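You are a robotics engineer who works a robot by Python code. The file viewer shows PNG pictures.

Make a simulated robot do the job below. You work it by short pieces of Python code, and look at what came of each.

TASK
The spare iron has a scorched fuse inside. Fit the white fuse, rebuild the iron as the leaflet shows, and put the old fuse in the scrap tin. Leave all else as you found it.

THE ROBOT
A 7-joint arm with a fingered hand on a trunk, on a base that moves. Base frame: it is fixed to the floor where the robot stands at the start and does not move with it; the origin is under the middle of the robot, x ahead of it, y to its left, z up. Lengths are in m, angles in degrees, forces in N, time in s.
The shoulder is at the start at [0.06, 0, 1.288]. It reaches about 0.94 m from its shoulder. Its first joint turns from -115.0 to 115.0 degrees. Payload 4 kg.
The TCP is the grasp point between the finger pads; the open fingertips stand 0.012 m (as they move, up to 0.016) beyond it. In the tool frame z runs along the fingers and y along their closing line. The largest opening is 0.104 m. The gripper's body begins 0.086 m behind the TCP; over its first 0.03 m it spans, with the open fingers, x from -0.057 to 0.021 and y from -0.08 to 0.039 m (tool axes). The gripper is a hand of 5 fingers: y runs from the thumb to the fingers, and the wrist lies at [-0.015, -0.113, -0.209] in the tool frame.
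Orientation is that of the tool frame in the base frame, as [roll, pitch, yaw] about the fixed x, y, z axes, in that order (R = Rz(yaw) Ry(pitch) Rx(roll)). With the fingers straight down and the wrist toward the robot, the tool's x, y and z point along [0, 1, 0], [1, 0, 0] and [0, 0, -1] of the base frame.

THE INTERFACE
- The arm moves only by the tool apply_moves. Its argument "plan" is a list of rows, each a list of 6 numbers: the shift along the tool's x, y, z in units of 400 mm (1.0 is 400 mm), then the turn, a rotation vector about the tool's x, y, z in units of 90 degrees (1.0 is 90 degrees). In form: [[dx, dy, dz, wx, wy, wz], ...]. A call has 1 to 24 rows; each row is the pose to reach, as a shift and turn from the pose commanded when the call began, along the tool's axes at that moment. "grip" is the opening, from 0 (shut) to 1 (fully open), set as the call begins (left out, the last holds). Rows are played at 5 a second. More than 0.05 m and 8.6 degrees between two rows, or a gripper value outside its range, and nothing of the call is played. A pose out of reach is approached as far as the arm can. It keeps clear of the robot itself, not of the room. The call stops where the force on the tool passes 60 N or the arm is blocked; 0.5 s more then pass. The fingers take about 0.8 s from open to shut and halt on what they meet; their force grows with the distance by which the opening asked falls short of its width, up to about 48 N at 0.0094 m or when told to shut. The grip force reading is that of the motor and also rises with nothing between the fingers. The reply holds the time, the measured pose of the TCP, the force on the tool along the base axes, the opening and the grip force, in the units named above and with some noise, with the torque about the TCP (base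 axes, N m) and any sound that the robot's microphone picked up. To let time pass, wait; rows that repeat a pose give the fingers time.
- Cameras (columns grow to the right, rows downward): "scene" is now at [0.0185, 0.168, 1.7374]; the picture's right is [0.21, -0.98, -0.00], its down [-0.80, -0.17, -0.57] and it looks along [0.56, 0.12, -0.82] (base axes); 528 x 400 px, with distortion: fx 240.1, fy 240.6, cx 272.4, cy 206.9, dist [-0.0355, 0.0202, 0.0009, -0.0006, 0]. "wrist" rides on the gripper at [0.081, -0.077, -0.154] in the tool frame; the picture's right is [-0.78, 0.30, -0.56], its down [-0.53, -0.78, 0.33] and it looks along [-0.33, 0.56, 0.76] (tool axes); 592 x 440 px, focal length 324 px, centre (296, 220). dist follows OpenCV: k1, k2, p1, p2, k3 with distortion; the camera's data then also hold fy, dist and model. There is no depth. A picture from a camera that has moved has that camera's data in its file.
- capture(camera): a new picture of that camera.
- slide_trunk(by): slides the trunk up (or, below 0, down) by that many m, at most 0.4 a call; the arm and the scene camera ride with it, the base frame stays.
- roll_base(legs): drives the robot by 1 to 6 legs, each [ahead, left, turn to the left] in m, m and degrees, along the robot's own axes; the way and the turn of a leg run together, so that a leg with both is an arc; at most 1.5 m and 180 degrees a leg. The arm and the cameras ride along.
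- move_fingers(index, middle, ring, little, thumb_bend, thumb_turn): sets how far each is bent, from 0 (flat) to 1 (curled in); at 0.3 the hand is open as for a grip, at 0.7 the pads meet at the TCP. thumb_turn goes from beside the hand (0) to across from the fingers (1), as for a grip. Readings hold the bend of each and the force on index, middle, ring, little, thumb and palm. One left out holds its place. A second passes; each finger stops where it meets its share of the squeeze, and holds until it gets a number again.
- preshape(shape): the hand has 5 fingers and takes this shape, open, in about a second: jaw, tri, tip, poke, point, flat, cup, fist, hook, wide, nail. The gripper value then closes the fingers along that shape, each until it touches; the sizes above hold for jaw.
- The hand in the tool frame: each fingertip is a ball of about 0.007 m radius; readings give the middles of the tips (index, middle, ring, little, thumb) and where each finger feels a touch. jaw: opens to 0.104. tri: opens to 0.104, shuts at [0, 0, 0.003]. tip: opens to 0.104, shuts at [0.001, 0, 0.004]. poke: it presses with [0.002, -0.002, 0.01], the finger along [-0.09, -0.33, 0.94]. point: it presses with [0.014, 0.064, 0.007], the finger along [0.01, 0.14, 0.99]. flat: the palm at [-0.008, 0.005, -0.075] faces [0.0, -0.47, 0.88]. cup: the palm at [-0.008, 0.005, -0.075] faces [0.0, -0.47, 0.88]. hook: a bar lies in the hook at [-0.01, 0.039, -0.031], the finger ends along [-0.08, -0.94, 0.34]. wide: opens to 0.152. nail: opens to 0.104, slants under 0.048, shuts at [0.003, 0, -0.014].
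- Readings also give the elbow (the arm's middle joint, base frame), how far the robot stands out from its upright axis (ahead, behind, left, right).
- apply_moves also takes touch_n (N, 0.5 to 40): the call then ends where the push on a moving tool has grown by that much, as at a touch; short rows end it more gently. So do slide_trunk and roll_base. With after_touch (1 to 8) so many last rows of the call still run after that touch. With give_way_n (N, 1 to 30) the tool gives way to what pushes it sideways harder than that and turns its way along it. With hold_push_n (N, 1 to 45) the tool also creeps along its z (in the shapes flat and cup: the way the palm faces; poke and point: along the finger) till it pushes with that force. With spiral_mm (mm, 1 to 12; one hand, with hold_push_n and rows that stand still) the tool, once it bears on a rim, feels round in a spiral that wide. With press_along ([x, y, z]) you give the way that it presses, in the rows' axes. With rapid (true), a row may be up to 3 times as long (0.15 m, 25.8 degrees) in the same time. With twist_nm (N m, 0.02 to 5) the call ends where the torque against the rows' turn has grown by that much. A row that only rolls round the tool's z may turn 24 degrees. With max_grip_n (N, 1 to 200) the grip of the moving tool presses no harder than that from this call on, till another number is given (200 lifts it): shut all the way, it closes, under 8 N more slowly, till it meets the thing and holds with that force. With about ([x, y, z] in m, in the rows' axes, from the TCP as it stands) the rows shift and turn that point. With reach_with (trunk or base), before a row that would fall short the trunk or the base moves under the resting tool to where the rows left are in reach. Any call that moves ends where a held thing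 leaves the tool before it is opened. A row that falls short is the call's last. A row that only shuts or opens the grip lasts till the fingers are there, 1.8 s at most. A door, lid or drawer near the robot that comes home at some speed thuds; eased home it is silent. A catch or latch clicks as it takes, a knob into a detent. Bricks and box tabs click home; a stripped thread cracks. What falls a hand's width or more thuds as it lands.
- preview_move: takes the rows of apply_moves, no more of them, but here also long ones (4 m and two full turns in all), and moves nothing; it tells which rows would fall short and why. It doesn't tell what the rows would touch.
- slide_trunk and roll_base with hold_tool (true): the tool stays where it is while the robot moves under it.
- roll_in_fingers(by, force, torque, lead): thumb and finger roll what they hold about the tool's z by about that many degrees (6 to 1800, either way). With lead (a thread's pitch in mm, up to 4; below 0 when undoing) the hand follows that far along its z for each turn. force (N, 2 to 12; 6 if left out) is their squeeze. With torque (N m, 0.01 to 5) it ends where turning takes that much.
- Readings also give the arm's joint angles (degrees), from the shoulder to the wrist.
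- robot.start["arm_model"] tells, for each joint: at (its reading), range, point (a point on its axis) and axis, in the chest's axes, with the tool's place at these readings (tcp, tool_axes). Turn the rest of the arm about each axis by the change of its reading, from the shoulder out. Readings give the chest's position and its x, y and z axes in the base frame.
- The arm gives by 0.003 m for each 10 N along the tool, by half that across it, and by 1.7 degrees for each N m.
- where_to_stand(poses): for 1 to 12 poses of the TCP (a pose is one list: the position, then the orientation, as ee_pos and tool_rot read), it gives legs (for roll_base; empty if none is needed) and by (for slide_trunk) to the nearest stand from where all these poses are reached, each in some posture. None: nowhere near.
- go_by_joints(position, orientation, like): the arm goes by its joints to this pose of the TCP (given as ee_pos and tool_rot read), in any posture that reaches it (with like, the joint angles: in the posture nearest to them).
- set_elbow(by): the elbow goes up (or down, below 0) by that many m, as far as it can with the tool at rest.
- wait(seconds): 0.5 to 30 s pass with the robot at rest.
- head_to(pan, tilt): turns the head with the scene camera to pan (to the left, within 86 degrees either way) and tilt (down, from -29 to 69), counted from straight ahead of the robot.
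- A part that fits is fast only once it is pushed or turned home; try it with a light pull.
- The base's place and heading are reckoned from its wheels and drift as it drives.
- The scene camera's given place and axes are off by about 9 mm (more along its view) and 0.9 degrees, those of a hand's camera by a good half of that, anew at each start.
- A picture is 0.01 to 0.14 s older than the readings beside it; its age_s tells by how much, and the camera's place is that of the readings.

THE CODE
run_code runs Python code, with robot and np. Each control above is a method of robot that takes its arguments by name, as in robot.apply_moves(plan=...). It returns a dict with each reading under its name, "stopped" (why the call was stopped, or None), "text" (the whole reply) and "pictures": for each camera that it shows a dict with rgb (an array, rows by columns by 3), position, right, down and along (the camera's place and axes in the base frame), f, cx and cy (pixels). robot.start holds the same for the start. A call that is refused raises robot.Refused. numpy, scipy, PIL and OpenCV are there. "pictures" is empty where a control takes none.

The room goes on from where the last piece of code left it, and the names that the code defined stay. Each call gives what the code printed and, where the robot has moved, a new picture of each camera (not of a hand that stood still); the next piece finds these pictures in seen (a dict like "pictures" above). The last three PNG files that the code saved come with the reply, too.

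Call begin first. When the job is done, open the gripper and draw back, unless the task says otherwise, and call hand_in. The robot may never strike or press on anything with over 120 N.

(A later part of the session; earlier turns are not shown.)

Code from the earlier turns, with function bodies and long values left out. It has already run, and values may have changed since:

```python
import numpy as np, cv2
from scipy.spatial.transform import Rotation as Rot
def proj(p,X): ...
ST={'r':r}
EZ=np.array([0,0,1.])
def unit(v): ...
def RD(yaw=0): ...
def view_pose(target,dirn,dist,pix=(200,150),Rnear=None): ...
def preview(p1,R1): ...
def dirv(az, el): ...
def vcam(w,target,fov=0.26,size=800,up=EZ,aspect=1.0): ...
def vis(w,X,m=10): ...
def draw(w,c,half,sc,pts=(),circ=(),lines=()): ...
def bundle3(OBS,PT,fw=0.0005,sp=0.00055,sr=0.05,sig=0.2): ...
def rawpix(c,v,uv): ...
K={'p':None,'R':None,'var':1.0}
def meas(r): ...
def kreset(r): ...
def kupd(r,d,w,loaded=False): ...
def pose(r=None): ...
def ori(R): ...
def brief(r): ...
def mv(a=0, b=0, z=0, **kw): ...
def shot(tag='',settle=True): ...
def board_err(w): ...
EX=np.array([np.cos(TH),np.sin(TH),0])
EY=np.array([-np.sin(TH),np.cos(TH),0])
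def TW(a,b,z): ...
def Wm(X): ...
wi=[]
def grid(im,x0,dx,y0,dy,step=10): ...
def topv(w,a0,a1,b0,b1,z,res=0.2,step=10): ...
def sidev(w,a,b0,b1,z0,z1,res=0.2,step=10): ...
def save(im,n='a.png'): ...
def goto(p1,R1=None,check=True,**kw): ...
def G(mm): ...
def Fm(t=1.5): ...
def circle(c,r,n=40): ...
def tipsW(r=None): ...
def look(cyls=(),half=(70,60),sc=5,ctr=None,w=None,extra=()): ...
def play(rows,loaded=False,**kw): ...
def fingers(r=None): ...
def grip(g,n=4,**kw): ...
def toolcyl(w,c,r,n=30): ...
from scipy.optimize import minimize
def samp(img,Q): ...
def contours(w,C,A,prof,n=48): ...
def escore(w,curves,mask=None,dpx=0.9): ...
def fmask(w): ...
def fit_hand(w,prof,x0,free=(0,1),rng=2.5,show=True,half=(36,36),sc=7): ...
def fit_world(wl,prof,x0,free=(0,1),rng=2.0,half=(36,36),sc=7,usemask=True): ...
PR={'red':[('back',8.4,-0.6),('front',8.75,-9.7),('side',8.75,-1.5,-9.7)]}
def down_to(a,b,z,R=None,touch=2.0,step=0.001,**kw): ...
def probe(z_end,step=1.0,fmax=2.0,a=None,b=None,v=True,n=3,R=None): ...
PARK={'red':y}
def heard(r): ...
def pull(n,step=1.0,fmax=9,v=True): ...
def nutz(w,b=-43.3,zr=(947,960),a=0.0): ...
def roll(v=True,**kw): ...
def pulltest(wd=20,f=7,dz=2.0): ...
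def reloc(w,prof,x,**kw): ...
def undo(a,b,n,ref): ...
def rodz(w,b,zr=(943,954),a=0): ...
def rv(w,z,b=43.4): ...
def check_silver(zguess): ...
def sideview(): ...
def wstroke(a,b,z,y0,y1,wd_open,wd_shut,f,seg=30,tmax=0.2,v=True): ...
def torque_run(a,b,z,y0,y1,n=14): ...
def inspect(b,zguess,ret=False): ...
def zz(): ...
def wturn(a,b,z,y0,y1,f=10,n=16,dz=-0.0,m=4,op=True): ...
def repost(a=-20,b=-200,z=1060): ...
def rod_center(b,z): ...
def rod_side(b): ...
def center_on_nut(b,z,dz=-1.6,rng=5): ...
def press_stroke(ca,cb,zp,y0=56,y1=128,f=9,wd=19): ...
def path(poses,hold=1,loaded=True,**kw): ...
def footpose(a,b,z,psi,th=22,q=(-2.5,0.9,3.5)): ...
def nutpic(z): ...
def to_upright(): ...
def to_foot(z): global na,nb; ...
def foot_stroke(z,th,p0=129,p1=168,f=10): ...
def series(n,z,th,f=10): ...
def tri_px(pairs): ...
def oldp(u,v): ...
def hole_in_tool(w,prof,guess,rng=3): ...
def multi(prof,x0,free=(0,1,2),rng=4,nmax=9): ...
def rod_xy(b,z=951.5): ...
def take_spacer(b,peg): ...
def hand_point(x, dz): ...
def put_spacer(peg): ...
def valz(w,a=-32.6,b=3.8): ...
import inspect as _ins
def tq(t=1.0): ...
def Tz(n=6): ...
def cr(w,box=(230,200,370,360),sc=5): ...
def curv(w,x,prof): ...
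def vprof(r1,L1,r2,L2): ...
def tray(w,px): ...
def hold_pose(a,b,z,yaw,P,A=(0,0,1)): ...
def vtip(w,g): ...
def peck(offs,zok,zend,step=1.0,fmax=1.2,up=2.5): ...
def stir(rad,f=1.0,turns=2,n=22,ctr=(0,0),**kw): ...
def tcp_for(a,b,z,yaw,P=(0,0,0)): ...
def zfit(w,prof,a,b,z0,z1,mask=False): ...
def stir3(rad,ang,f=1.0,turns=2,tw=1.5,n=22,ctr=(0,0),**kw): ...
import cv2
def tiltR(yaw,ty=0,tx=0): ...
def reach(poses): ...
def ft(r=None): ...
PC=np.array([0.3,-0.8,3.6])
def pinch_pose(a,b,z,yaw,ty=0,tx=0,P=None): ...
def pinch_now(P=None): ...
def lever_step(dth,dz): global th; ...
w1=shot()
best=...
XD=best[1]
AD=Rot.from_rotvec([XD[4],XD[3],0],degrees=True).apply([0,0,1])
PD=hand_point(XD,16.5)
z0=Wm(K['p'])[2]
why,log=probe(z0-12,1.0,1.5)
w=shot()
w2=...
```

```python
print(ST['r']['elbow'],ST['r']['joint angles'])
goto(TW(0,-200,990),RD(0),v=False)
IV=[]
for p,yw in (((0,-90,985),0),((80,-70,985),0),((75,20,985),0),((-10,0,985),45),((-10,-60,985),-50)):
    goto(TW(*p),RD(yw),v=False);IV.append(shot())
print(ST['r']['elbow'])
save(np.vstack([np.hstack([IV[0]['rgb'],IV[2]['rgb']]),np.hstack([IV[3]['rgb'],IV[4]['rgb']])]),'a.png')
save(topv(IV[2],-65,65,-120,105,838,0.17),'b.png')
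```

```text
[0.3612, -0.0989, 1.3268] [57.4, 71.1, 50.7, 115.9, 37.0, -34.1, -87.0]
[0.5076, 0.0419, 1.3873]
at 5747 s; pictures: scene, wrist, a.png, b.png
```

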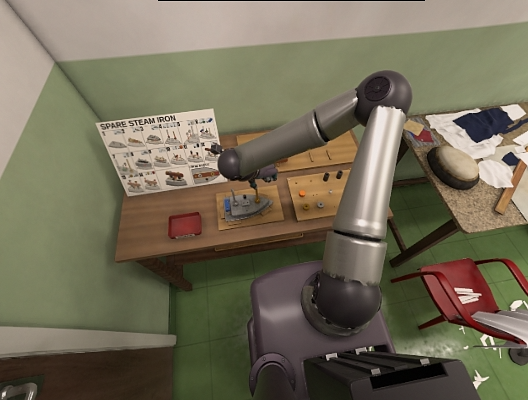

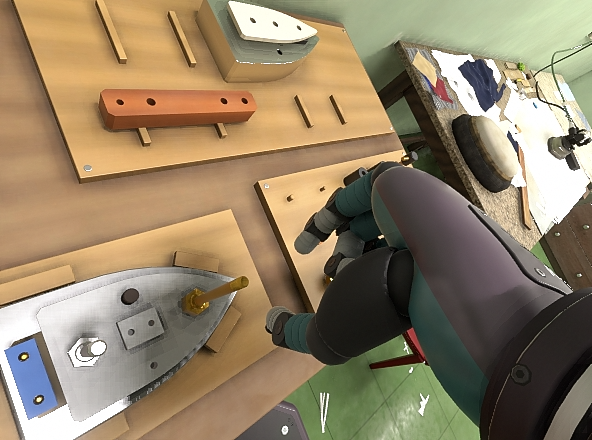

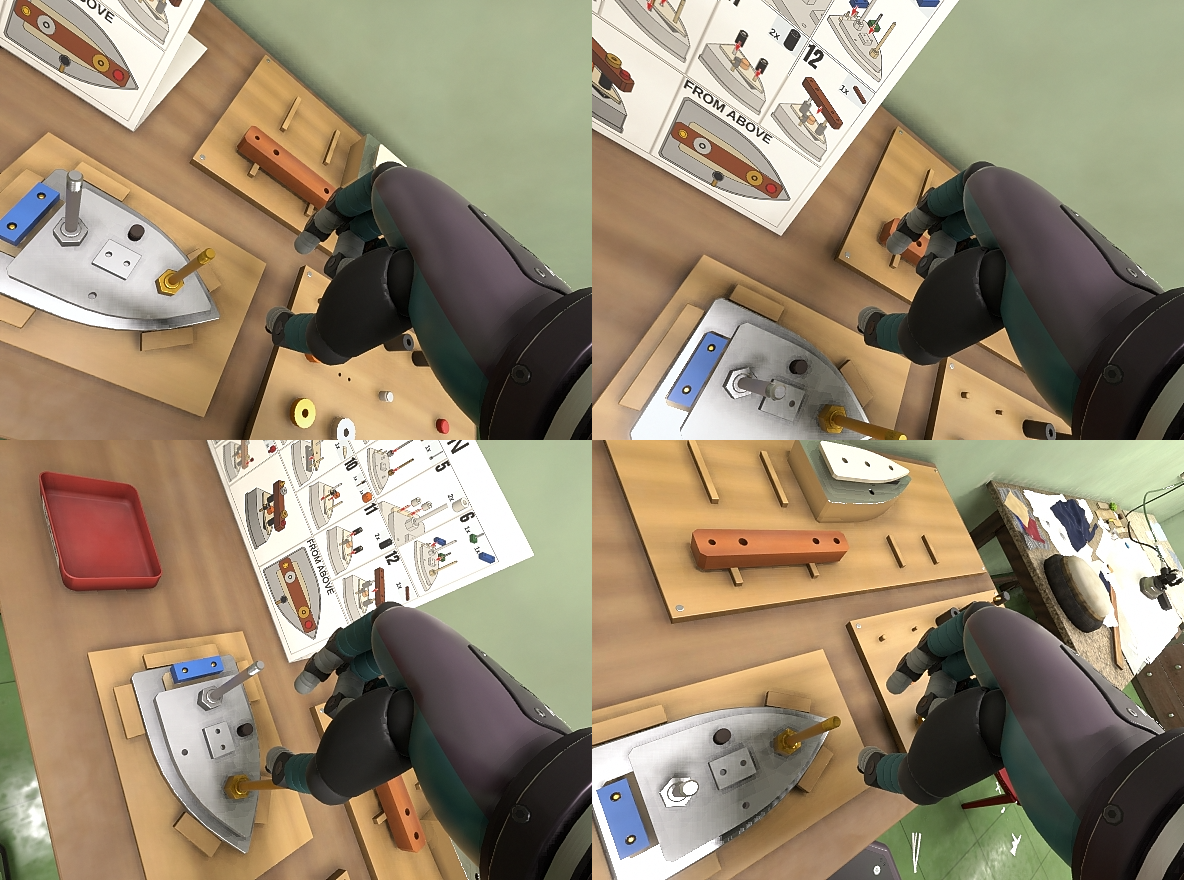

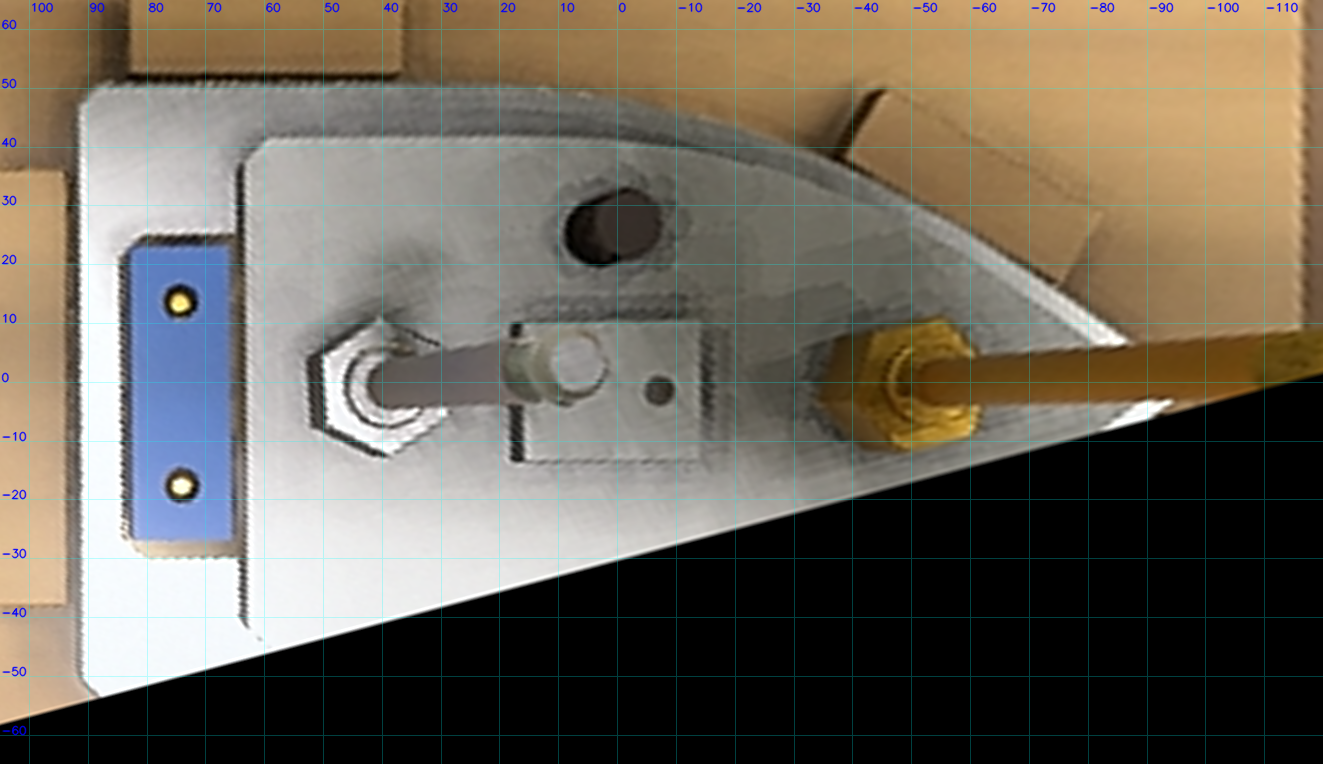

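```python
def mfit(vs,prof,x0,free=(0,1,2),rng=3,half=(12,12),sc=8):
    vv=[w for w in vs if vis(w,TW(*x0),14)]
    y,im=fit_world(vv,prof,x0,free=free,rng=rng,usemask=True,half=half,sc=sc);return y,im
rows_=[]
def pad(ims):
    W=max(i.shape[1] for i in ims);return np.vstack([np.pad(i,((0,0),(0,W-i.shape[1]),(0,0))) for i in ims])
for nm,prof,x0 in (('valve hole',[('full',2.7,0)],(-33,3,835)),('boss h1',[('full',2.5,0)],(-1.5,11,841)),('boss h2',[('full',2.5,0)],(-1.5,-5,841)),
                   ('fuse',[('full',6.0,0),('side',6.6,-1,-14),('front',6.6,-15)],(25.5,3,850)),('collarS',[('full',6.5,0)],(0,43.4,855)),('collarB',[('full',6.5,0)],(0,-43.4,855)),
                   ('rodS',PR['rod'],(0,43.4,951)),('rodB',PR['rod'],(0,-43.4,951))):
    y,im=mfit(IV,prof,x0,half=(14,12) if nm!='fuse' else (16,16),sc=6);print(nm,y);rows_.append(im)
save(pad(rows_),'a.png')
```

```text
valve hole [-34.24   2.67 835.21]
boss h1 [ -1.12  10.69 842.28]
boss h2 [ -1.35  -5.37 843.26]
fuse [ 25.9    3.16 852.42]
collarS [ -0.24  43.41 854.55]
collarB [  0.33 -44.14 853.61]
rodS [ -0.92  43.5  951.31]
rodB [ -0.06 -43.77 951.23]
at 5747 s; pictures: a.png
```

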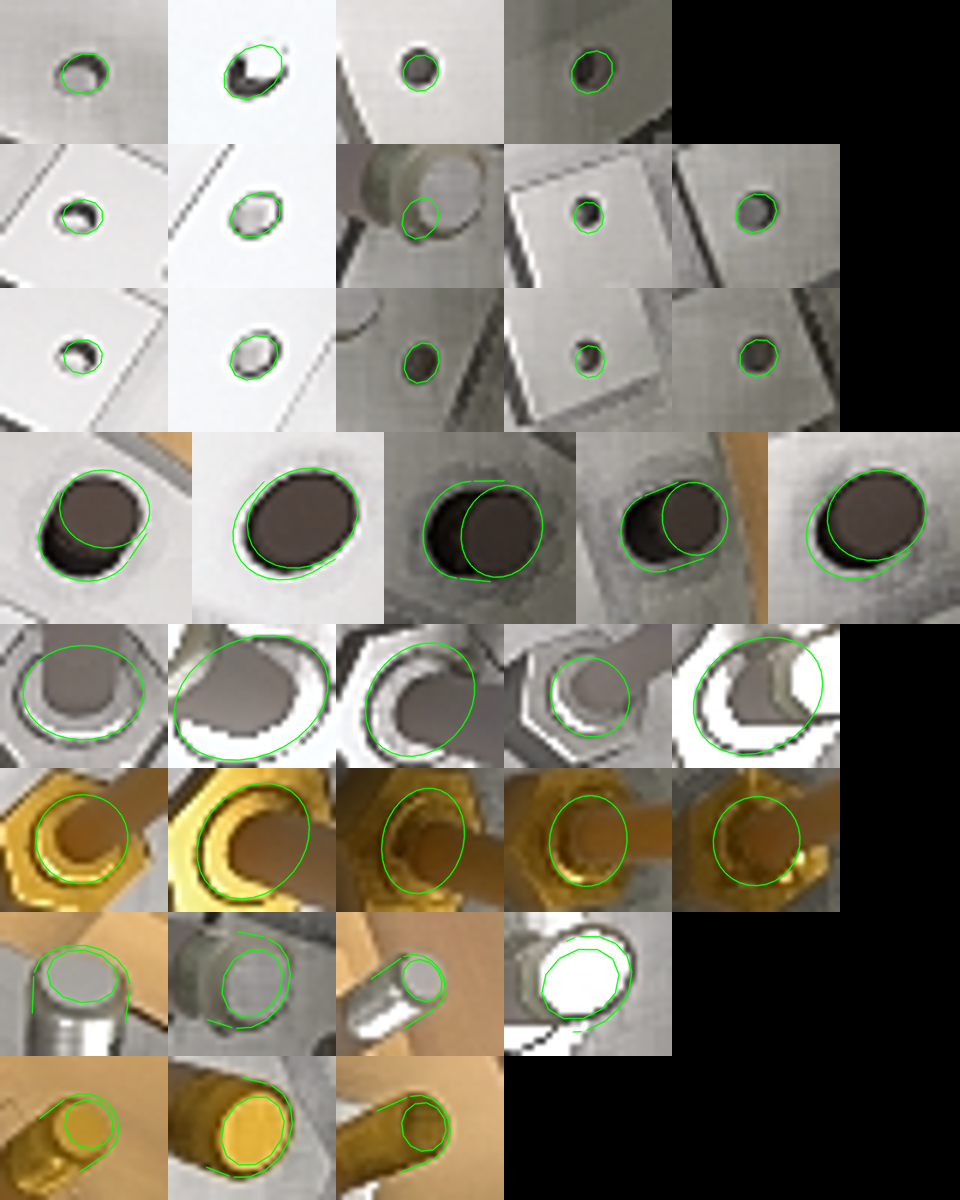

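```python
goto(TW(-20,-110,1000),RD(0),v=False)
print(Wm(wi[1][0]),preview(*wi[1])[:200])
SV=[]
for tgt,az,el,dist in (((0,20,838),0,22,0.19),((0,55,838),-60,22,0.19)):
    p,R=view_pose(TW(*tgt),dirv(az,el),dist,(170,200),RD(0))
    print(Wm(p),preview(p,R)[:400])
```

```text
[ -91.7 -101.1  970.3] would fall short: row 5 (row 5: the arm would meet the robot's body; short by 0.006 m and 3.0 degrees; the last pose is in reach with the trunk moved by 0.1 m; with reach_with the robot looks for a pl
[ -7.1 -65.3 841.4] every row is in reach
fingertips at the last pose, as now bent (base frame): [[0.725, 0.198, 0.855], [0.668, 0.204, 0.874], [0.657, 0.189, 0.877], [0.65, 0.18, 0.882], [0.686, 0.208, 0.821]]
[-44.   11.7 897.4] every row is in reach
fingertips at the last pose, as now bent (base frame): [[0.706, 0.272, 0.905], [0.683, 0.322, 0.931], [0.671, 0.321, 0.945], [0.664, 0.322, 0.956], [0.664, 0.297, 0.884]]
at 5749 s; pictures: scene, wrist
```

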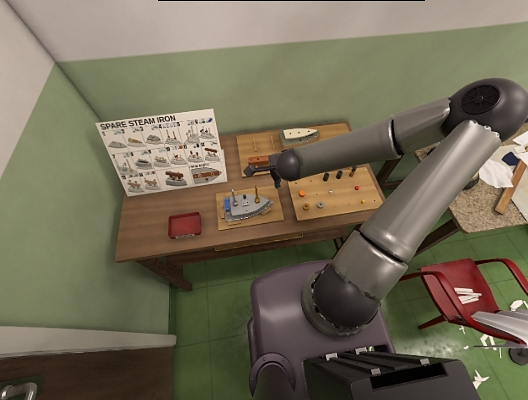

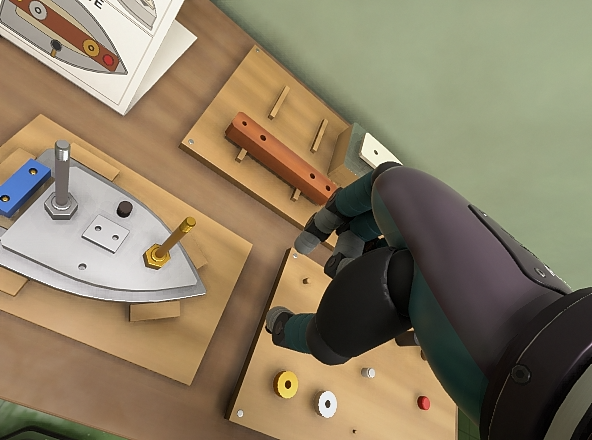

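```python
r=robot.slide_trunk(by=0.13,hold_tool=True);kreset(r);print(r['chest position'])
repost()
ws=sideview()
goto(TW(-20,0,1010),RD(0),v=False)
p,R=view_pose(TW(0,60,838),dirv(-65,28),0.33,(190,190),RD(-30));print(Wm(p),preview(p,R)[:330])
print(Wm(ws['position']))
save(vcam(ws,TW(0,0,840),fov=0.75,size=1300,aspect=0.55)[0] if isinstance(vcam(ws,TW(0,0,840)),tuple) else vcam(ws,TW(0,0,840),fov=0.75,size=1300,aspect=0.55),'a.png') if False else None
save(sidev(ws,0,-115,105,805,880,0.16),'a.png')
```

```text
[0.2062, 0.2294, 1.3408]
None [50.6, 53.8, 46.1, 125.9, 35.8, -30.4, -69.1] [0.3809, -0.0423, 1.5534] [ -20.5 -200.1 1059.8]
[-117.9  133.2  929.8] every row is in reach
fingertips at the last pose, as now bent (base frame): [[0.655, 0.402, 0.938], [0.637, 0.449, 0.97], [0.621, 0.449, 0.981], [0.612, 0.449, 0.99], [0.626, 0.44, 0.915]]
[-258.8  -22.3 1050.5]
at 5761 s; pictures: scene, wrist, a.png
```

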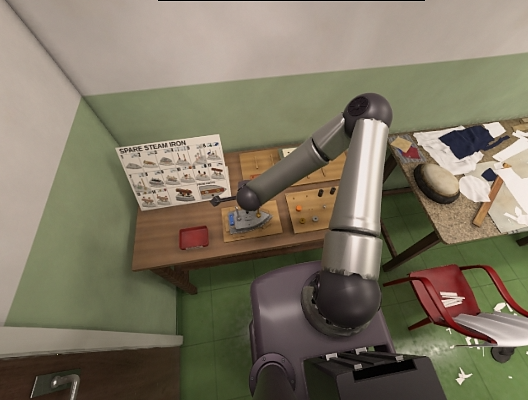

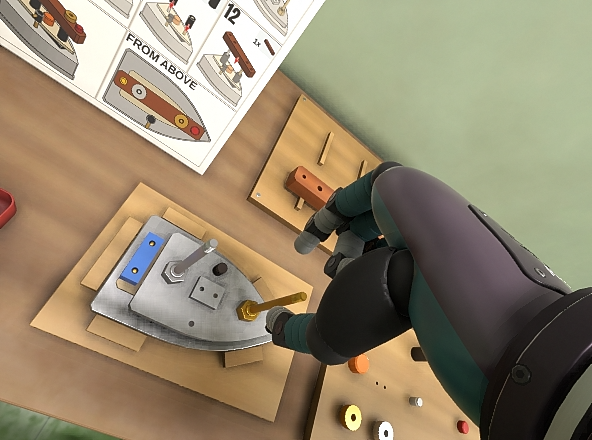

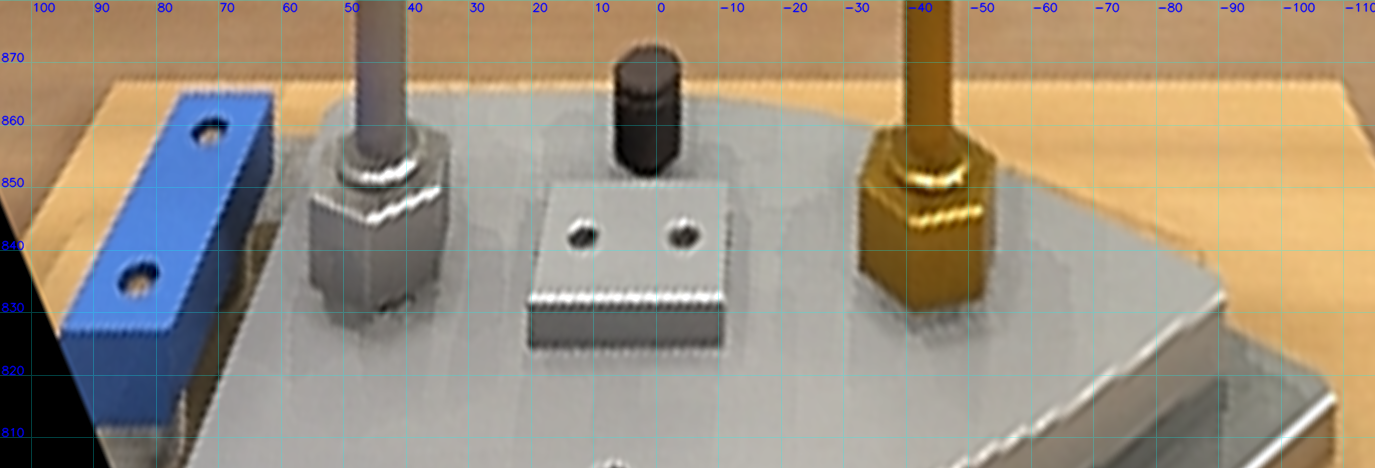

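```python
goto(TW(-80,100,1000),RD(-20),v=False)
goto(p,R,v=False);wr=shot()
goto(TW(-80,100,1000),RD(-20),v=False);goto(TW(-20,-20,1000),RD(0),v=False)
q=proj(wr,TW(0,50,838));save(cv2.resize(wr['rgb'][int(q[1])-75:int(q[1])+75,max(0,int(q[0])-90):int(q[0])+110],None,fx=6,fy=6,interpolation=cv2.INTER_CUBIC),'a.png')
def hexfit(vs,b,z,a=0,R_=11.3,show=True):
    def cur(x):
        t=np.radians(x[3])+np.radians(30)+np.arange(7)*np.pi/3
        C=[TW(x[0]+x[4]*np.cos(u),x[1]+x[4]*np.sin(u),x[2]) for u in t]
        return [np.linspace(C[i],C[i+1],12)[1:-1] for i in range(6)]
    S=lambda x:sum(escore(w,cur(x),fmask(w)) for w in vs)
    best=max((S([a,b,z,t,R_]),t) for t in range(0,60,3))
    x0=np.array([a,b,z,best[1],R_],float)
    o=minimize(lambda x:-S(x),x0,method='Nelder-Mead',options=dict(initial_simplex=np.vstack([x0,x0+np.diag([.4,.4,.6,2,.3])]),xatol=.02,fatol=.05))
    x=o.x;im=np.hstack([draw(w,proj(w,TW(*x[:3])),(24,24),5,lines=[(proj(w,Q),(0,255,0)) for Q in cur(x)]) for w in vs])
    return x.round(2),im   # x[3]: direction of a flat's normal, from +a toward +b
xs,im1=hexfit([IV[0],IV[2],IV[3],IV[4]],43.4,853);print(xs)
xb,im2=hexfit([IV[0],IV[1],IV[3],IV[4]],-43.8,853);print(xb)
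save(np.vstack([im1,im2]),'b.png')
```

```text
[ -1.02  43.2  854.55  34.49  11.51]
[ -0.85 -43.42 854.41  13.66  11.44]
at 5769 s; pictures: scene, wrist, a.png, b.png
```

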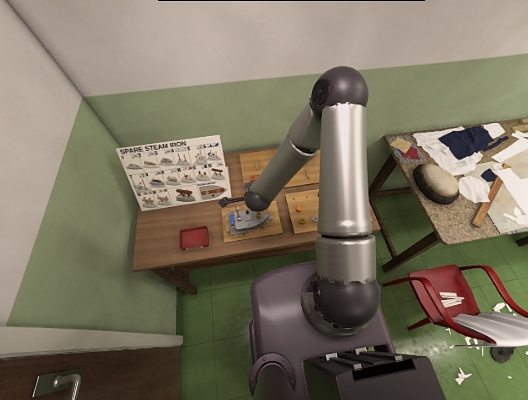

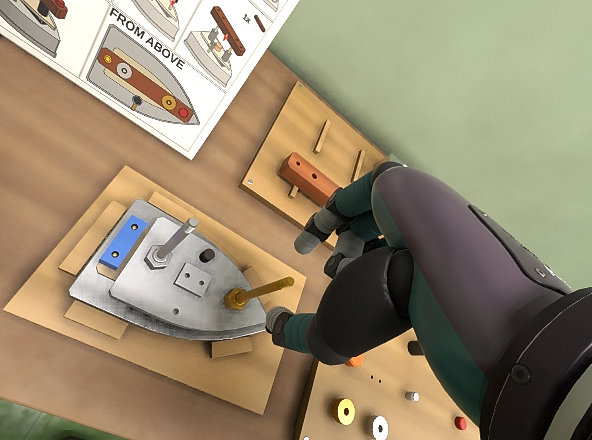

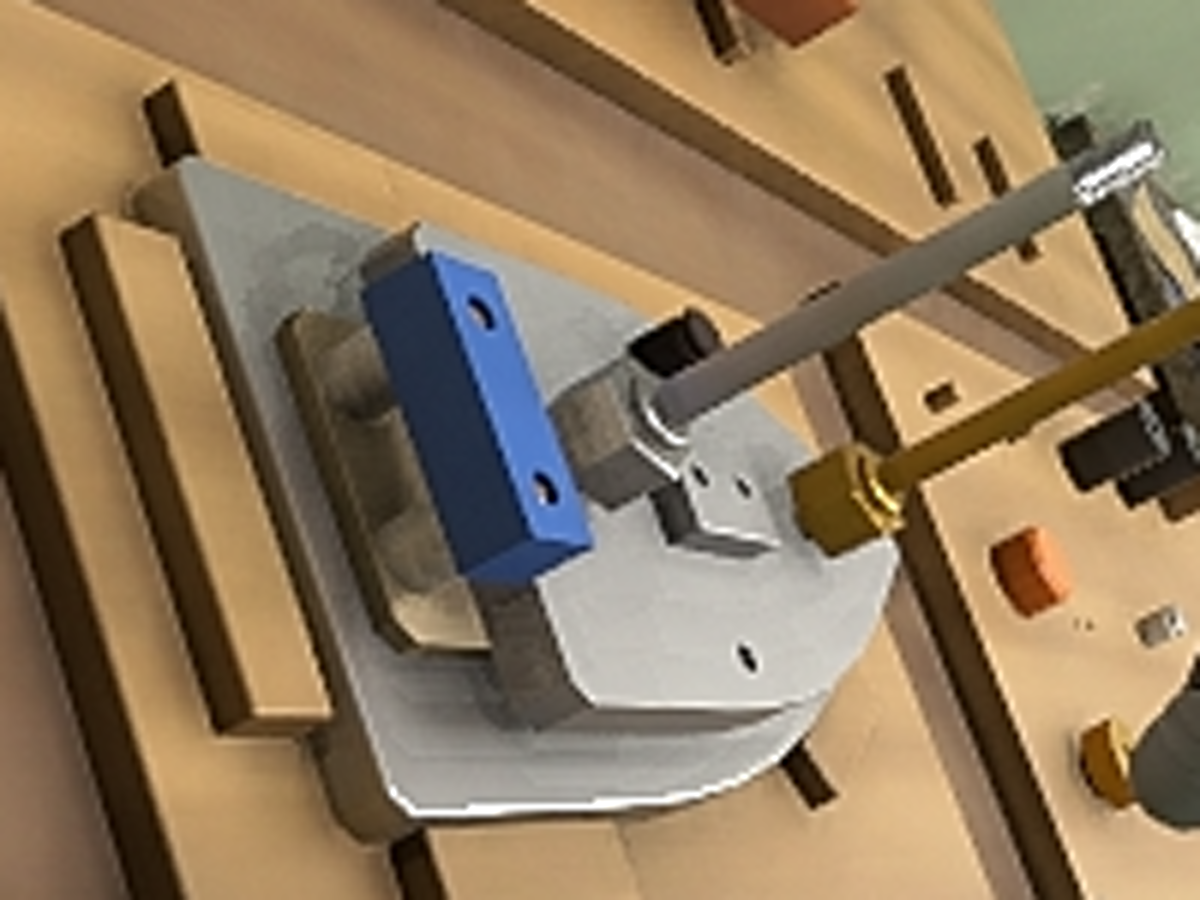

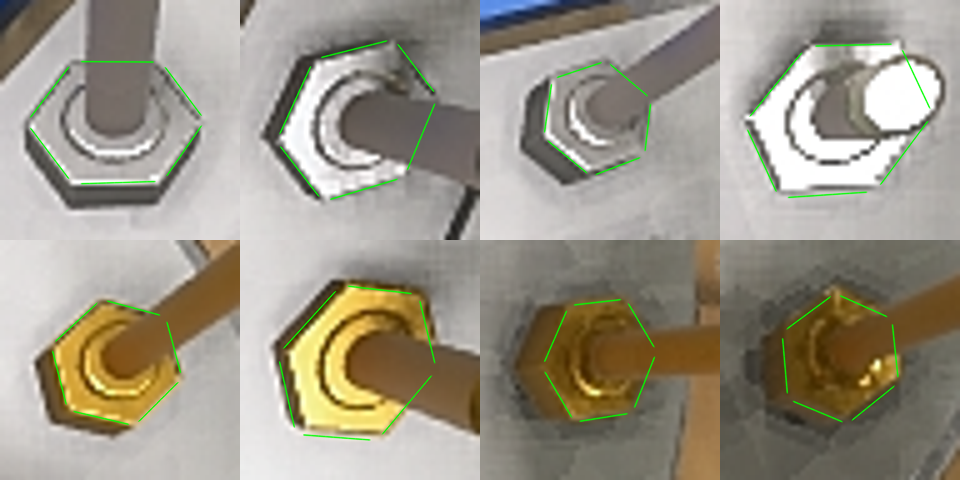

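```python
def prev_path(poses):
    p0,R0=pose();rows=[]
    for p,R in poses:
        rows.append([float(x) for x in np.r_[R0.T@(p-p0)/0.4,Rot.from_matrix(R0.T@R).as_rotvec(degrees=True)/90]])
    return robot.preview_move(plan=rows)['text'].split('\nfingertips')[0][:500]
for nm,b,ys in (('brass',-43.4,(30,73.7,40,0,-46.3)),('silver-',43.2,(-40,-85,-115,-145,-175)),('silver+',43.2,(50,94,124,154,178))):
    ps=[pinch_pose(-1,b,990,ys[0],30),pinch_pose(-1,b,990,ys[1],30)]+[pinch_pose(-1,b,847,y,30) for y in ys[1:]]
    print(nm,prev_path(ps))
```

```text
brass every row is in reach
silver- would fall short: row 6 (row 6: the arm would meet the robot's body; short by 0.0 m and 12.0 degrees; the last pose is in reach with the trunk moved by -0.05 m; with reach_with the robot looks for a place from which the rows are in reach)
silver+ would fall short: row 5, 6 (row 5: the arm would meet the robot's body; short by 0.001 m and 32.0 degrees; the last pose is in reach with the trunk moved by -0.05 m; with reach_with the robot looks for a place from which the rows are in reach)
at 5769 s; pictures: scene, wrist
```

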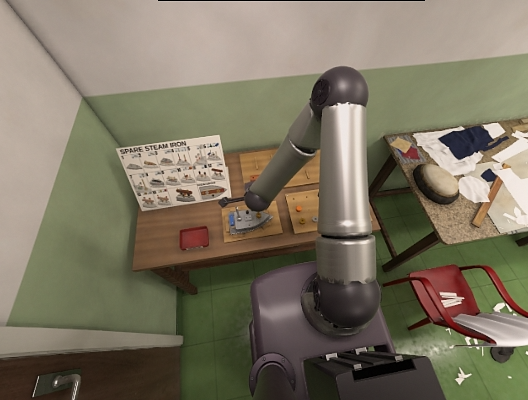

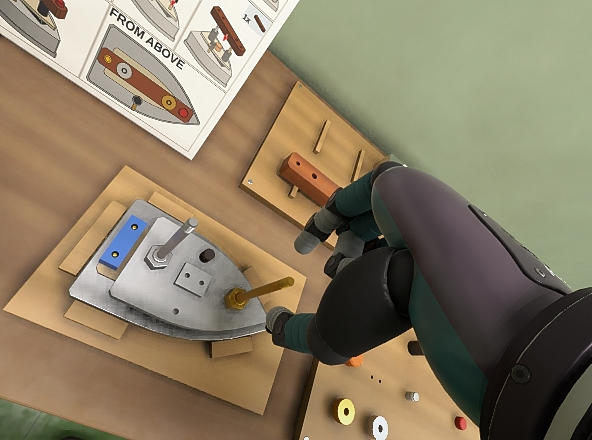

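```python
grip(G(32),n=4,max_grip_n=8)
HB=[-0.85,-43.4,849.0]
goto(TW(-1,-43.4,1000),RD(0),v=False)
goto(*pinch_pose(HB[0],HB[1],975,13.7,30),v=False)
w1=shot()
r=goto(*pinch_pose(HB[0],HB[1],875,13.7,30),step=0.005,touch_n=3,check=False)
w2=shot()
x,im=hexfit([w2],-43.4,854.4,a=-0.85);print(x)
save(np.hstack([w1['rgb'],w2['rgb']]),'a.png');save(im,'b.png')
```

```text
stop None | cmd [  0.4 -44.7 877.9] meas [  0.5 -44.1 877.8] [13.94 -6.81 27.69] | F [ 0.2 -0.2 -0.3] T [-0.01, 0.03, -0.02] | w 0.0338 g 0.1 [0.0, 0.1, 0.0, 0.1, 0.1, 0.0] 
[ -1.06 -43.85 855.15   7.34  11.93]
at 5779 s; pictures: scene, wrist, a.png, b.png
```

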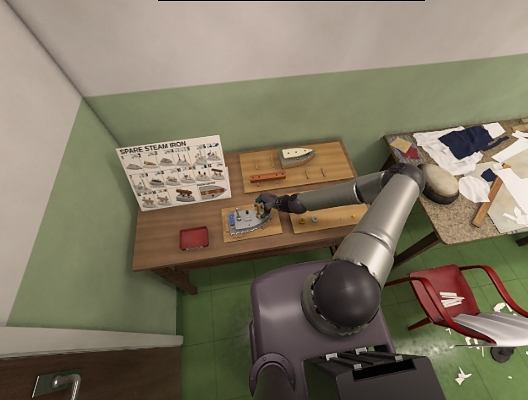

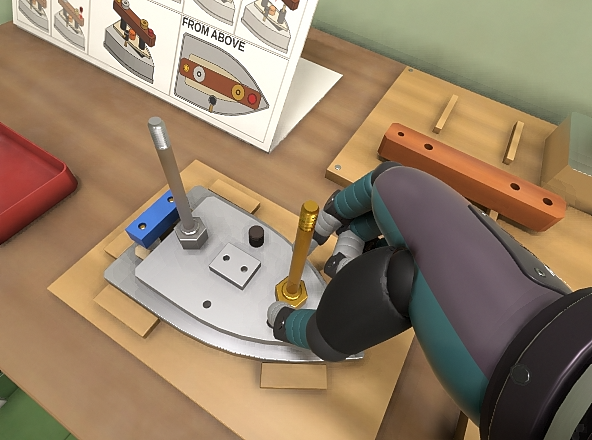

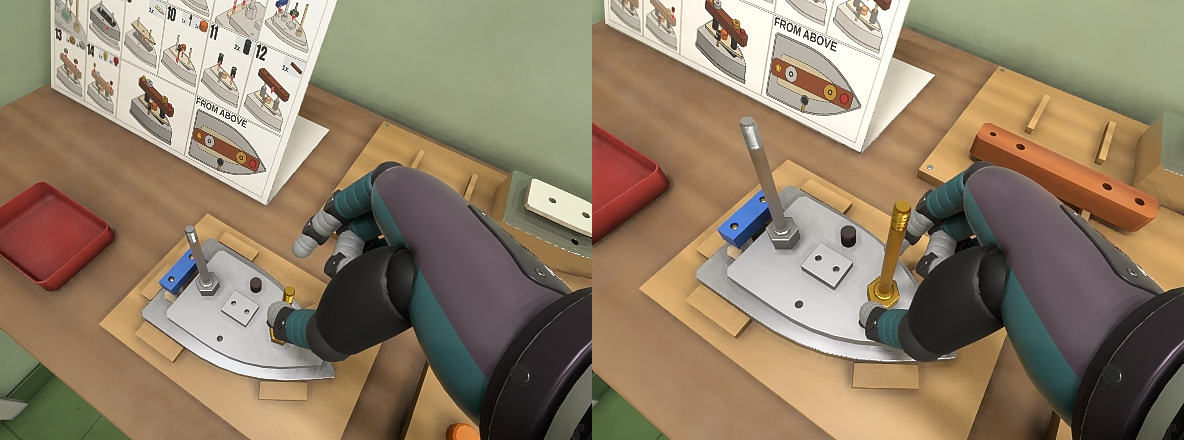

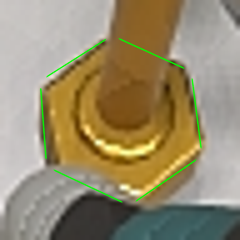

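```python
def hex_stroke(a,b,z,y0,y1,f=9,tmax=0.15,dz=-0.7,n=None,gopen=30,tilt=30,m=3):
    grip(G(gopen),n=3)
    c=pinch_now();ycur=HY[0]
    k=max(1,int(np.ceil(abs(y0-ycur)/8)))
    ps=[pinch_pose(a,b,z,y,tilt) for y in np.linspace(ycur,y0,k+1)[1:]]
    r=path(ps,hold=2,loaded=False);HY[0]=y0
    F=np.array(r['contact_force'])
    if np.linalg.norm(F)>2.5: print('  contact while open',F)
    grip(G(8),n=7,max_grip_n=f);F0=Fm(0.6);wd=ST['r']['grip_width']
    n=n or int(np.ceil(abs(y1-y0)/7.5));T=[];Fs=[];hit=False
    for k,yw in enumerate(np.linspace(y0,y1,n+1)[1:]):
        r=goto(*pinch_pose(a,b,z+dz*min(1,(k+1)/2),yw,tilt),v=False,astep=8.2,check=False,hold=0,loaded=True);HY[0]=yw
        arm=K['R']@PC/1000;Ff=np.array(r['contact_force'])
        T.append(r['wrist_torque'][2]-np.cross(arm,Ff)[2]);Fs.append([Ff@EX,Ff@EY,Ff[2]])
        if heard(r): print('  ',yw,heard(r))
        if len(T)>=2 and abs(np.sum(T[-m:]))/m>tmax: hit=True;break
        if np.linalg.norm(Ff)>9: print('  big force',Ff);hit=True;break
    T=np.array(T);Tend=Tz(3)[2] if hit else None
    print('  z %.1f yaw %d>%d w %.1f F0'%(z,y0,HY[0],wd*1000),F0,'Tz',np.array([T[i:i+4].mean() for i in range(0,len(T),4)]).round(3),'F',np.mean(Fs,0).round(1),'end',Tend)
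    grip(G(gopen),n=4)
    return hit,T
def rodtop(w,a,b):
    best=max((escore(w,contours(w,TW(a+da,b+db,z),EZ,PR['rod'])),z,da,db) for z in np.arange(945,954,0.25) for da,db in [tuple(d*np.array([-vv[1],vv[0]])) for vv in [unit((Wm(w['position'])-[a,b,0])[:2])] for d in np.arange(-1.5,1.6,0.5)])
    return np.round(best[1:],2)
HY=[13.7]
r=goto(*pinch_pose(-0.95,-43.6,849,13.7,30),step=0.003,touch_n=3,check=False)
w=shot();print('rod',rodtop(w,-0.5,-43.6))
hit,T=hex_stroke(-0.95,-43.6,849,13.7,-46.3)
hit,T=hex_stroke(-0.95,-43.6,849,73.7,-46.3)
w=shot();print('rod',rodtop(w,-0.5,-43.6));x,im=hexfit([w],-43.4,854,a=-0.85);print(x)
save(np.hstack([cr(w,(230,170,370,340),4)]),'a.png')
```

```text
stop None | cmd [  0.2 -45.5 851.9] meas [  0.1 -45.7 851.6] [13.48 -6.72 27.98] | F [ 0.4  0.1 -0. ] T [0.0, -0.01, 0.01] | w 0.0338 g 0.1 [0.0, 0.0, 0.1, 0.0, 0.0, 0.0] 
rod [951.75   0.17  -0.47]
  z 849.0 yaw 13>-46 w 14.8 F0 [-0.65  0.39  0.04] Tz [0.028 0.013] F [1.3 1.5 1.6] end None
  z 849.0 yaw 73>-46 w 15.7 F0 [ 0.32 -0.23 -0.14] Tz [0.03  0.02  0.039 0.022] F [2.3 1.1 1.1] end None
rod [950.25   0.64   0.77]
[ -0.42 -42.87 853.51  18.56  11.51]
at 5818 s; pictures: scene, wrist, a.png
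```

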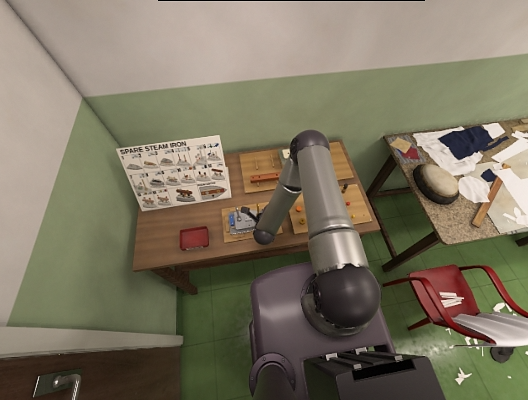

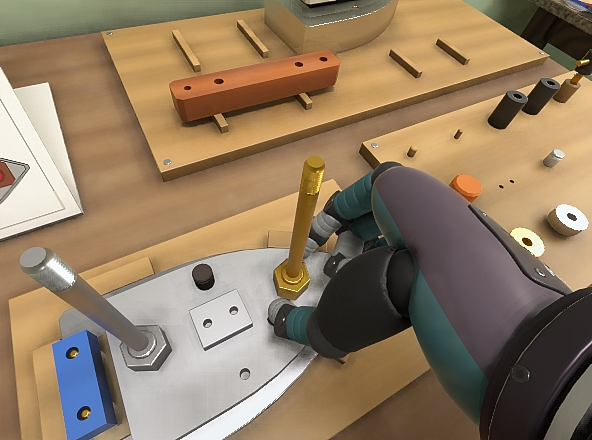

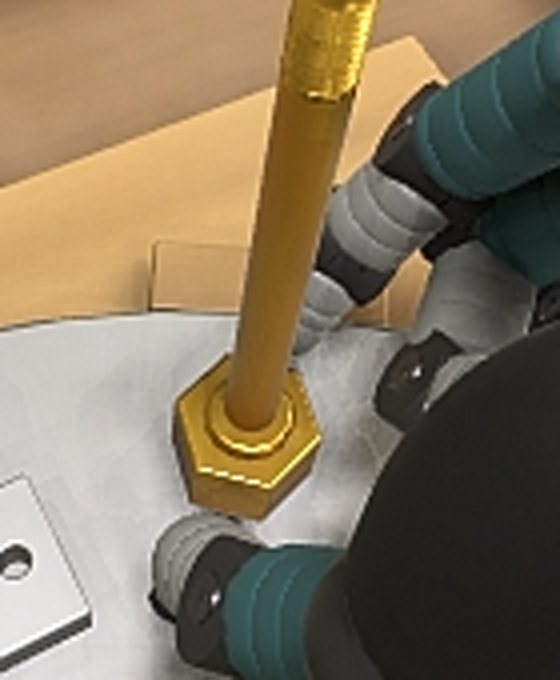

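```python
def hex_run(ab,z,ymax,yend,nmax,nrm,tmax=0.15,zmin=846.3,f=9):
    ab=np.array(ab,float)
    for i in range(nmax):
        y0=ymax-((ymax-nrm)%60)
        hit,T=hex_stroke(ab[0],ab[1],z,y0,yend,f=f,tmax=tmax)
        w=shot();x,im=hexfit([w],ab[1],z+4.3,a=ab[0]);nrm=x[3]
        print('    hex',x,'rod',rodtop(w,ab[0],ab[1]))
        z=max(zmin,z-1.5*(y0-yend)/360)
        if hit: break
    return hit,z,nrm,w
hit,zB,nB,w=hex_run((-0.3,-43.1),848.6,78,-46,12,18.5,f=10)
save(cr(w,(230,170,370,340),4),'a.png')
```

```text
z 848.6 yaw 18>-46 w 14.0 F0 [ 0.17 -0.4  -0.34] Tz [0.014 0.051 0.085] F [ 1.1 -0.5  0.1] end None
    hex [  1.05 -43.53 854.39  41.68  11.51] rod [952.     0.32   0.38]
  z 848.3 yaw 41>-46 w 19.3 F0 [-1.31  1.09  0.57] Tz [0.007 0.024 0.027] F [0.8 0.3 0.6] end None
    hex [ -0.82 -42.22 858.36  20.12  11.2 ] rod [951.5    0.32   0.38]
  z 848.0 yaw 20>-46 w 15.6 F0 [1.08 0.42 0.17] Tz [0.021 0.019 0.008] F [1.8 0.  0.6] end None
    hex [  1.29 -43.78 853.22  55.43  11.21] rod [951.75   0.32   0.38]
  z 847.7 yaw 55>-46 w 19.0 F0 [-1.5  -1.21  0.08] Tz [0.024 0.044 0.018 0.036] F [1.  0.  0.1] end None
    hex [  1.68 -43.37 852.24  29.4   11.57] rod [950.75   0.97   1.14]
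  z 847.3 yaw 29>-46 w 16.5 F0 [-1.27  0.6   1.71] Tz [0.024 0.035 0.044] F [-0.3 -0.5  2.6] end None
    hex [  0.97 -43.67 851.27  18.39  11.58] rod [949.75   0.32   0.38]
  z 847.0 yaw 18>-46 w 14.5 F0 [-0.89 -1.31  1.87] Tz [0.035 0.052 0.039] F [-0.6 -0.7  4.3] end None
    hex [ -1.09 -42.27 857.64  16.66  11.17] rod [950.25  -0.    -0.  ]
  contact while open [-0.7 -0.3  5.1]
  z 846.7 yaw 76>-46 w 17.6 F0 [-0.01 -2.14  1.29] Tz [ 0.049  0.045  0.036  0.047 -0.015] F [ 0.6 -1.4  4.7] end None
    hex [  0.93 -43.   853.23  -6.71  11.09] rod [950.5    0.64   0.77]
  contact while open [1.1 0.  3.8]
  big force [-2.2 -2.1  9.1]
  z 846.3 yaw 53>-24 w 21.0 F0 [-0.22 -1.23  2.98] Tz [0.048 0.063 0.078] F [ 0.  -1.2  6.2] end 0.12
    hex [ -0.36 -42.79 850.81  43.46  11.37] rod [949.5    0.47   1.42]
at 5964 s; pictures: scene, wrist, a.png
```

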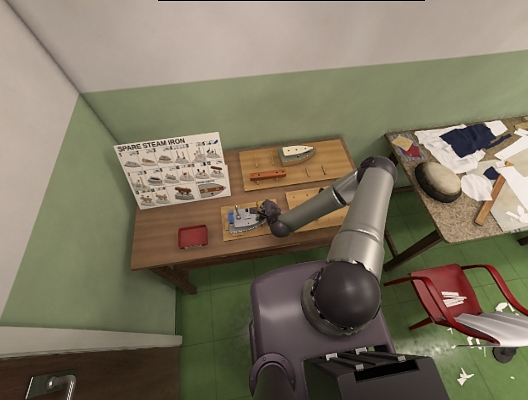

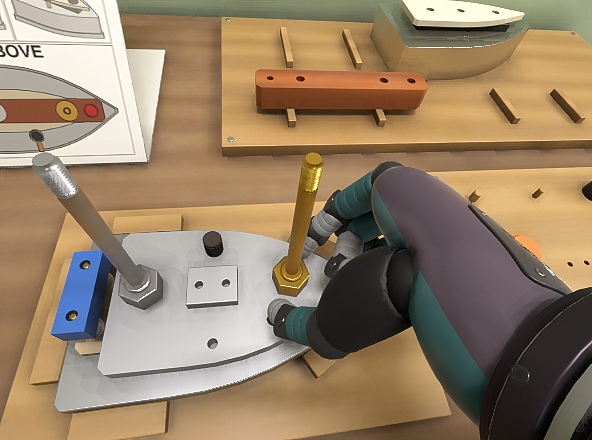

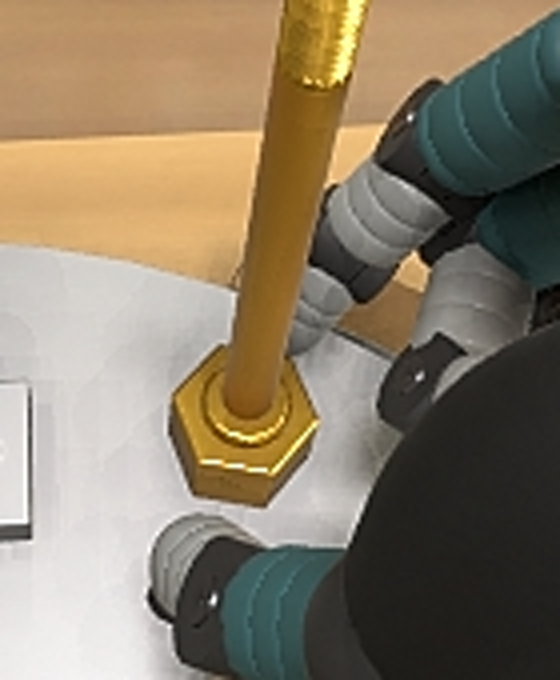

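```python
goto(*pinch_pose(-0.3,-43.3,848.5,HY[0],30),v=False,loaded=True);print(Fm(1))
def hex_run(ab,z,ymax,yend,nmax,nrm,tmax=0.15,f=9,dz=-0.3):
    ab=np.array(ab,float)
    for i in range(nmax):
        y0=ymax-((ymax-nrm)%60)
        hit,T=hex_stroke(ab[0],ab[1],z,y0,yend,f=f,tmax=tmax,dz=dz)
        w=shot();x,im=hexfit([w],ab[1],z+3,a=ab[0]);nrm=x[3]
        print('    hex',x,'rod',rodtop(w,ab[0],ab[1]))
        if hit: break
    return hit,z,nrm,w
hit,zB,nB,w=hex_run((-0.3,-43.4),848.5,78,-46,7,43.5,f=11)
save(cr(w,(230,170,370,340),4),'a.png')
```

```text
[ 0.82 -0.54  3.08]
  contact while open [0.4 1.6 2.5]
  z 848.5 yaw 43>-46 w 19.0 F0 [ 1.13 -0.86  0.34] Tz [0.01  0.018 0.043] F [1.3 1.6 2.4] end None
    hex [  0.32 -42.24 853.2   21.33  11.44] rod [949.     0.64   0.77]
  contact while open [0.7 1.  4.6]
  z 848.5 yaw 21>-46 w 20.0 F0 [ 0.32 -0.62  1.48] Tz [0.014 0.046 0.066] F [2.5 1.  2.7] end None
    hex [ -0.72 -43.08 851.9   14.53  11.21] rod [951.5    0.96   1.15]
  contact while open [-0.9  0.2  4. ]
  z 848.5 yaw 74>-46 w 20.4 F0 [ 0.41 -0.88  0.76] Tz [0.044 0.034 0.048 0.046 0.001] F [2.6 3.  2.6] end None
    hex [ -0.56 -43.29 851.58  21.    11.43] rod [951.25   0.96   1.16]
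  contact while open [-0.1 -1.8  6.1]
  z 848.5 yaw 21>-46 w 15.6 F0 [2.98 0.77 4.57] Tz [0.041 0.058 0.056] F [3.  1.6 4.2] end None
    hex [ -0.39 -43.56 852.14  40.92  11.24] rod [950.25   0.94   1.17]
  contact while open [ 0.5 -1.   5.3]
  z 848.5 yaw 40>19 w 27.9 F0 [-1.27  0.25  3.84] Tz [0.152] F [-0.8 -0.4  3.9] end 0.12
    hex [ -0.37 -42.79 851.54  30.    11.62] rod [948.5   -0.21   0.45]
at 6053 s; pictures: scene, wrist, a.png
```

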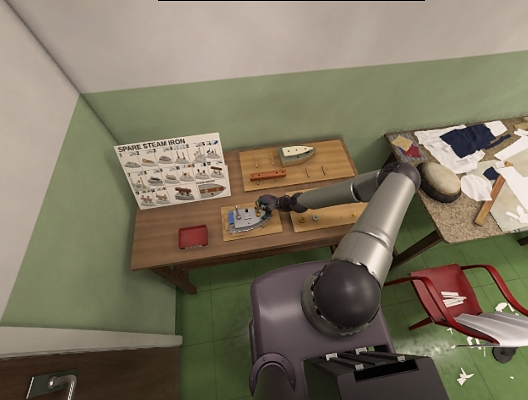

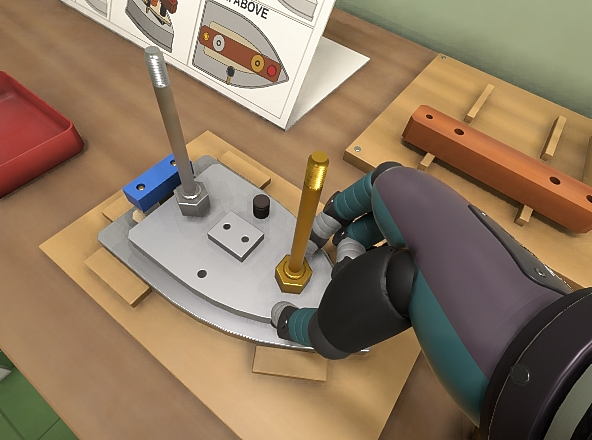

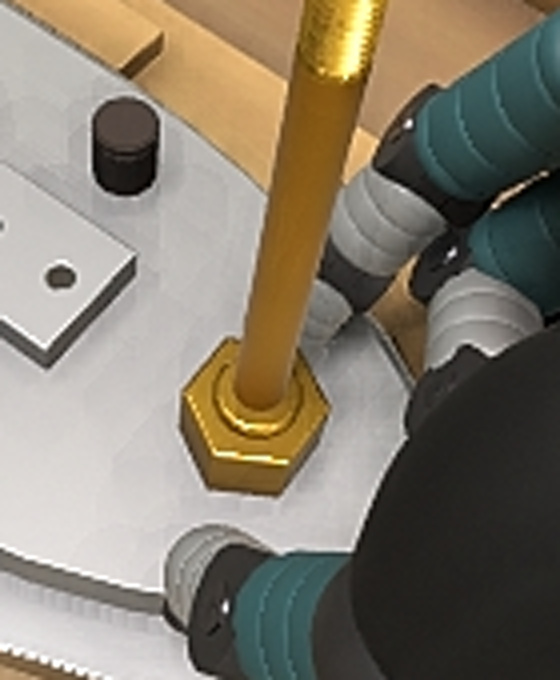

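```python
def measp(n=5):
    P=[];Rs=[]
    for i in range(n):
        r=robot.wait(seconds=0.5);p,R,_=meas(r);P.append(p);Rs.append(R)
    ST['r']=r
    return np.mean(P,0),Rot.from_matrix(Rs).mean().as_matrix()
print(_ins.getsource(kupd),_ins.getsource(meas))
p,R=measp();print('K',pinch_now(),'meas',Wm(p+R@PC/1000),Rot.from_matrix(R@K['R'].T).as_rotvec(degrees=True).round(2),Fm(1));fingers()
for i in range(3):
    mv(z=1.5,v=False,loaded=True);p,R=measp(3);print('K',pinch_now(),'meas',Wm(p+R@PC/1000),Fm(1),ST['r']['finger forces'])
```

```text
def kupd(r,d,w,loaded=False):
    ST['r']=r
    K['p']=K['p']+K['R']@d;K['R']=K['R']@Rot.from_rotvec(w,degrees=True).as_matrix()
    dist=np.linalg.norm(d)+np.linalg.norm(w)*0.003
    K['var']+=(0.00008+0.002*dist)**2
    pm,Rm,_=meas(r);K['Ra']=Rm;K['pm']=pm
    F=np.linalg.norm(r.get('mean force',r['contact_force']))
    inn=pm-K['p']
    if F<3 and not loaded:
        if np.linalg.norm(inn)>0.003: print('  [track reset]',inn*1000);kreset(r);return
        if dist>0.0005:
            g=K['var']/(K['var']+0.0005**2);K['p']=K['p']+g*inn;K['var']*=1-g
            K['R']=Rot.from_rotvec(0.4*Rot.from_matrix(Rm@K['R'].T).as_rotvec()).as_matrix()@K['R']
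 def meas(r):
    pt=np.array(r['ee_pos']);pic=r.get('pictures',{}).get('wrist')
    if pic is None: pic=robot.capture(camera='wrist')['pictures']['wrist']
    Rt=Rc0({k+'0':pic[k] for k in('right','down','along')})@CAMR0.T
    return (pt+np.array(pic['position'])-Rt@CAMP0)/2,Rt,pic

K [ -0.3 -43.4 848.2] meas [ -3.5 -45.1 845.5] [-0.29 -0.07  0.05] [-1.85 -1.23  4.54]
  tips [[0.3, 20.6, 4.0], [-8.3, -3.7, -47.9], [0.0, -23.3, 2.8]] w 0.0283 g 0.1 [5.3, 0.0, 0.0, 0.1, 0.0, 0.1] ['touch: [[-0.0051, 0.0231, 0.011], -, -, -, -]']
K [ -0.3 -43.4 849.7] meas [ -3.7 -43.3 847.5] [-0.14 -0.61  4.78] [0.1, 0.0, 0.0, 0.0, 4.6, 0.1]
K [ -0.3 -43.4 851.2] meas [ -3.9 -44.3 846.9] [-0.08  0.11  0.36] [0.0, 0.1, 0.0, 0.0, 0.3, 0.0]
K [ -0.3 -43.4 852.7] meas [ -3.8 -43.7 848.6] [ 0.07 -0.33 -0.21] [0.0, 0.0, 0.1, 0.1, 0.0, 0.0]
at 6067 s; pictures: scene, wrist
```

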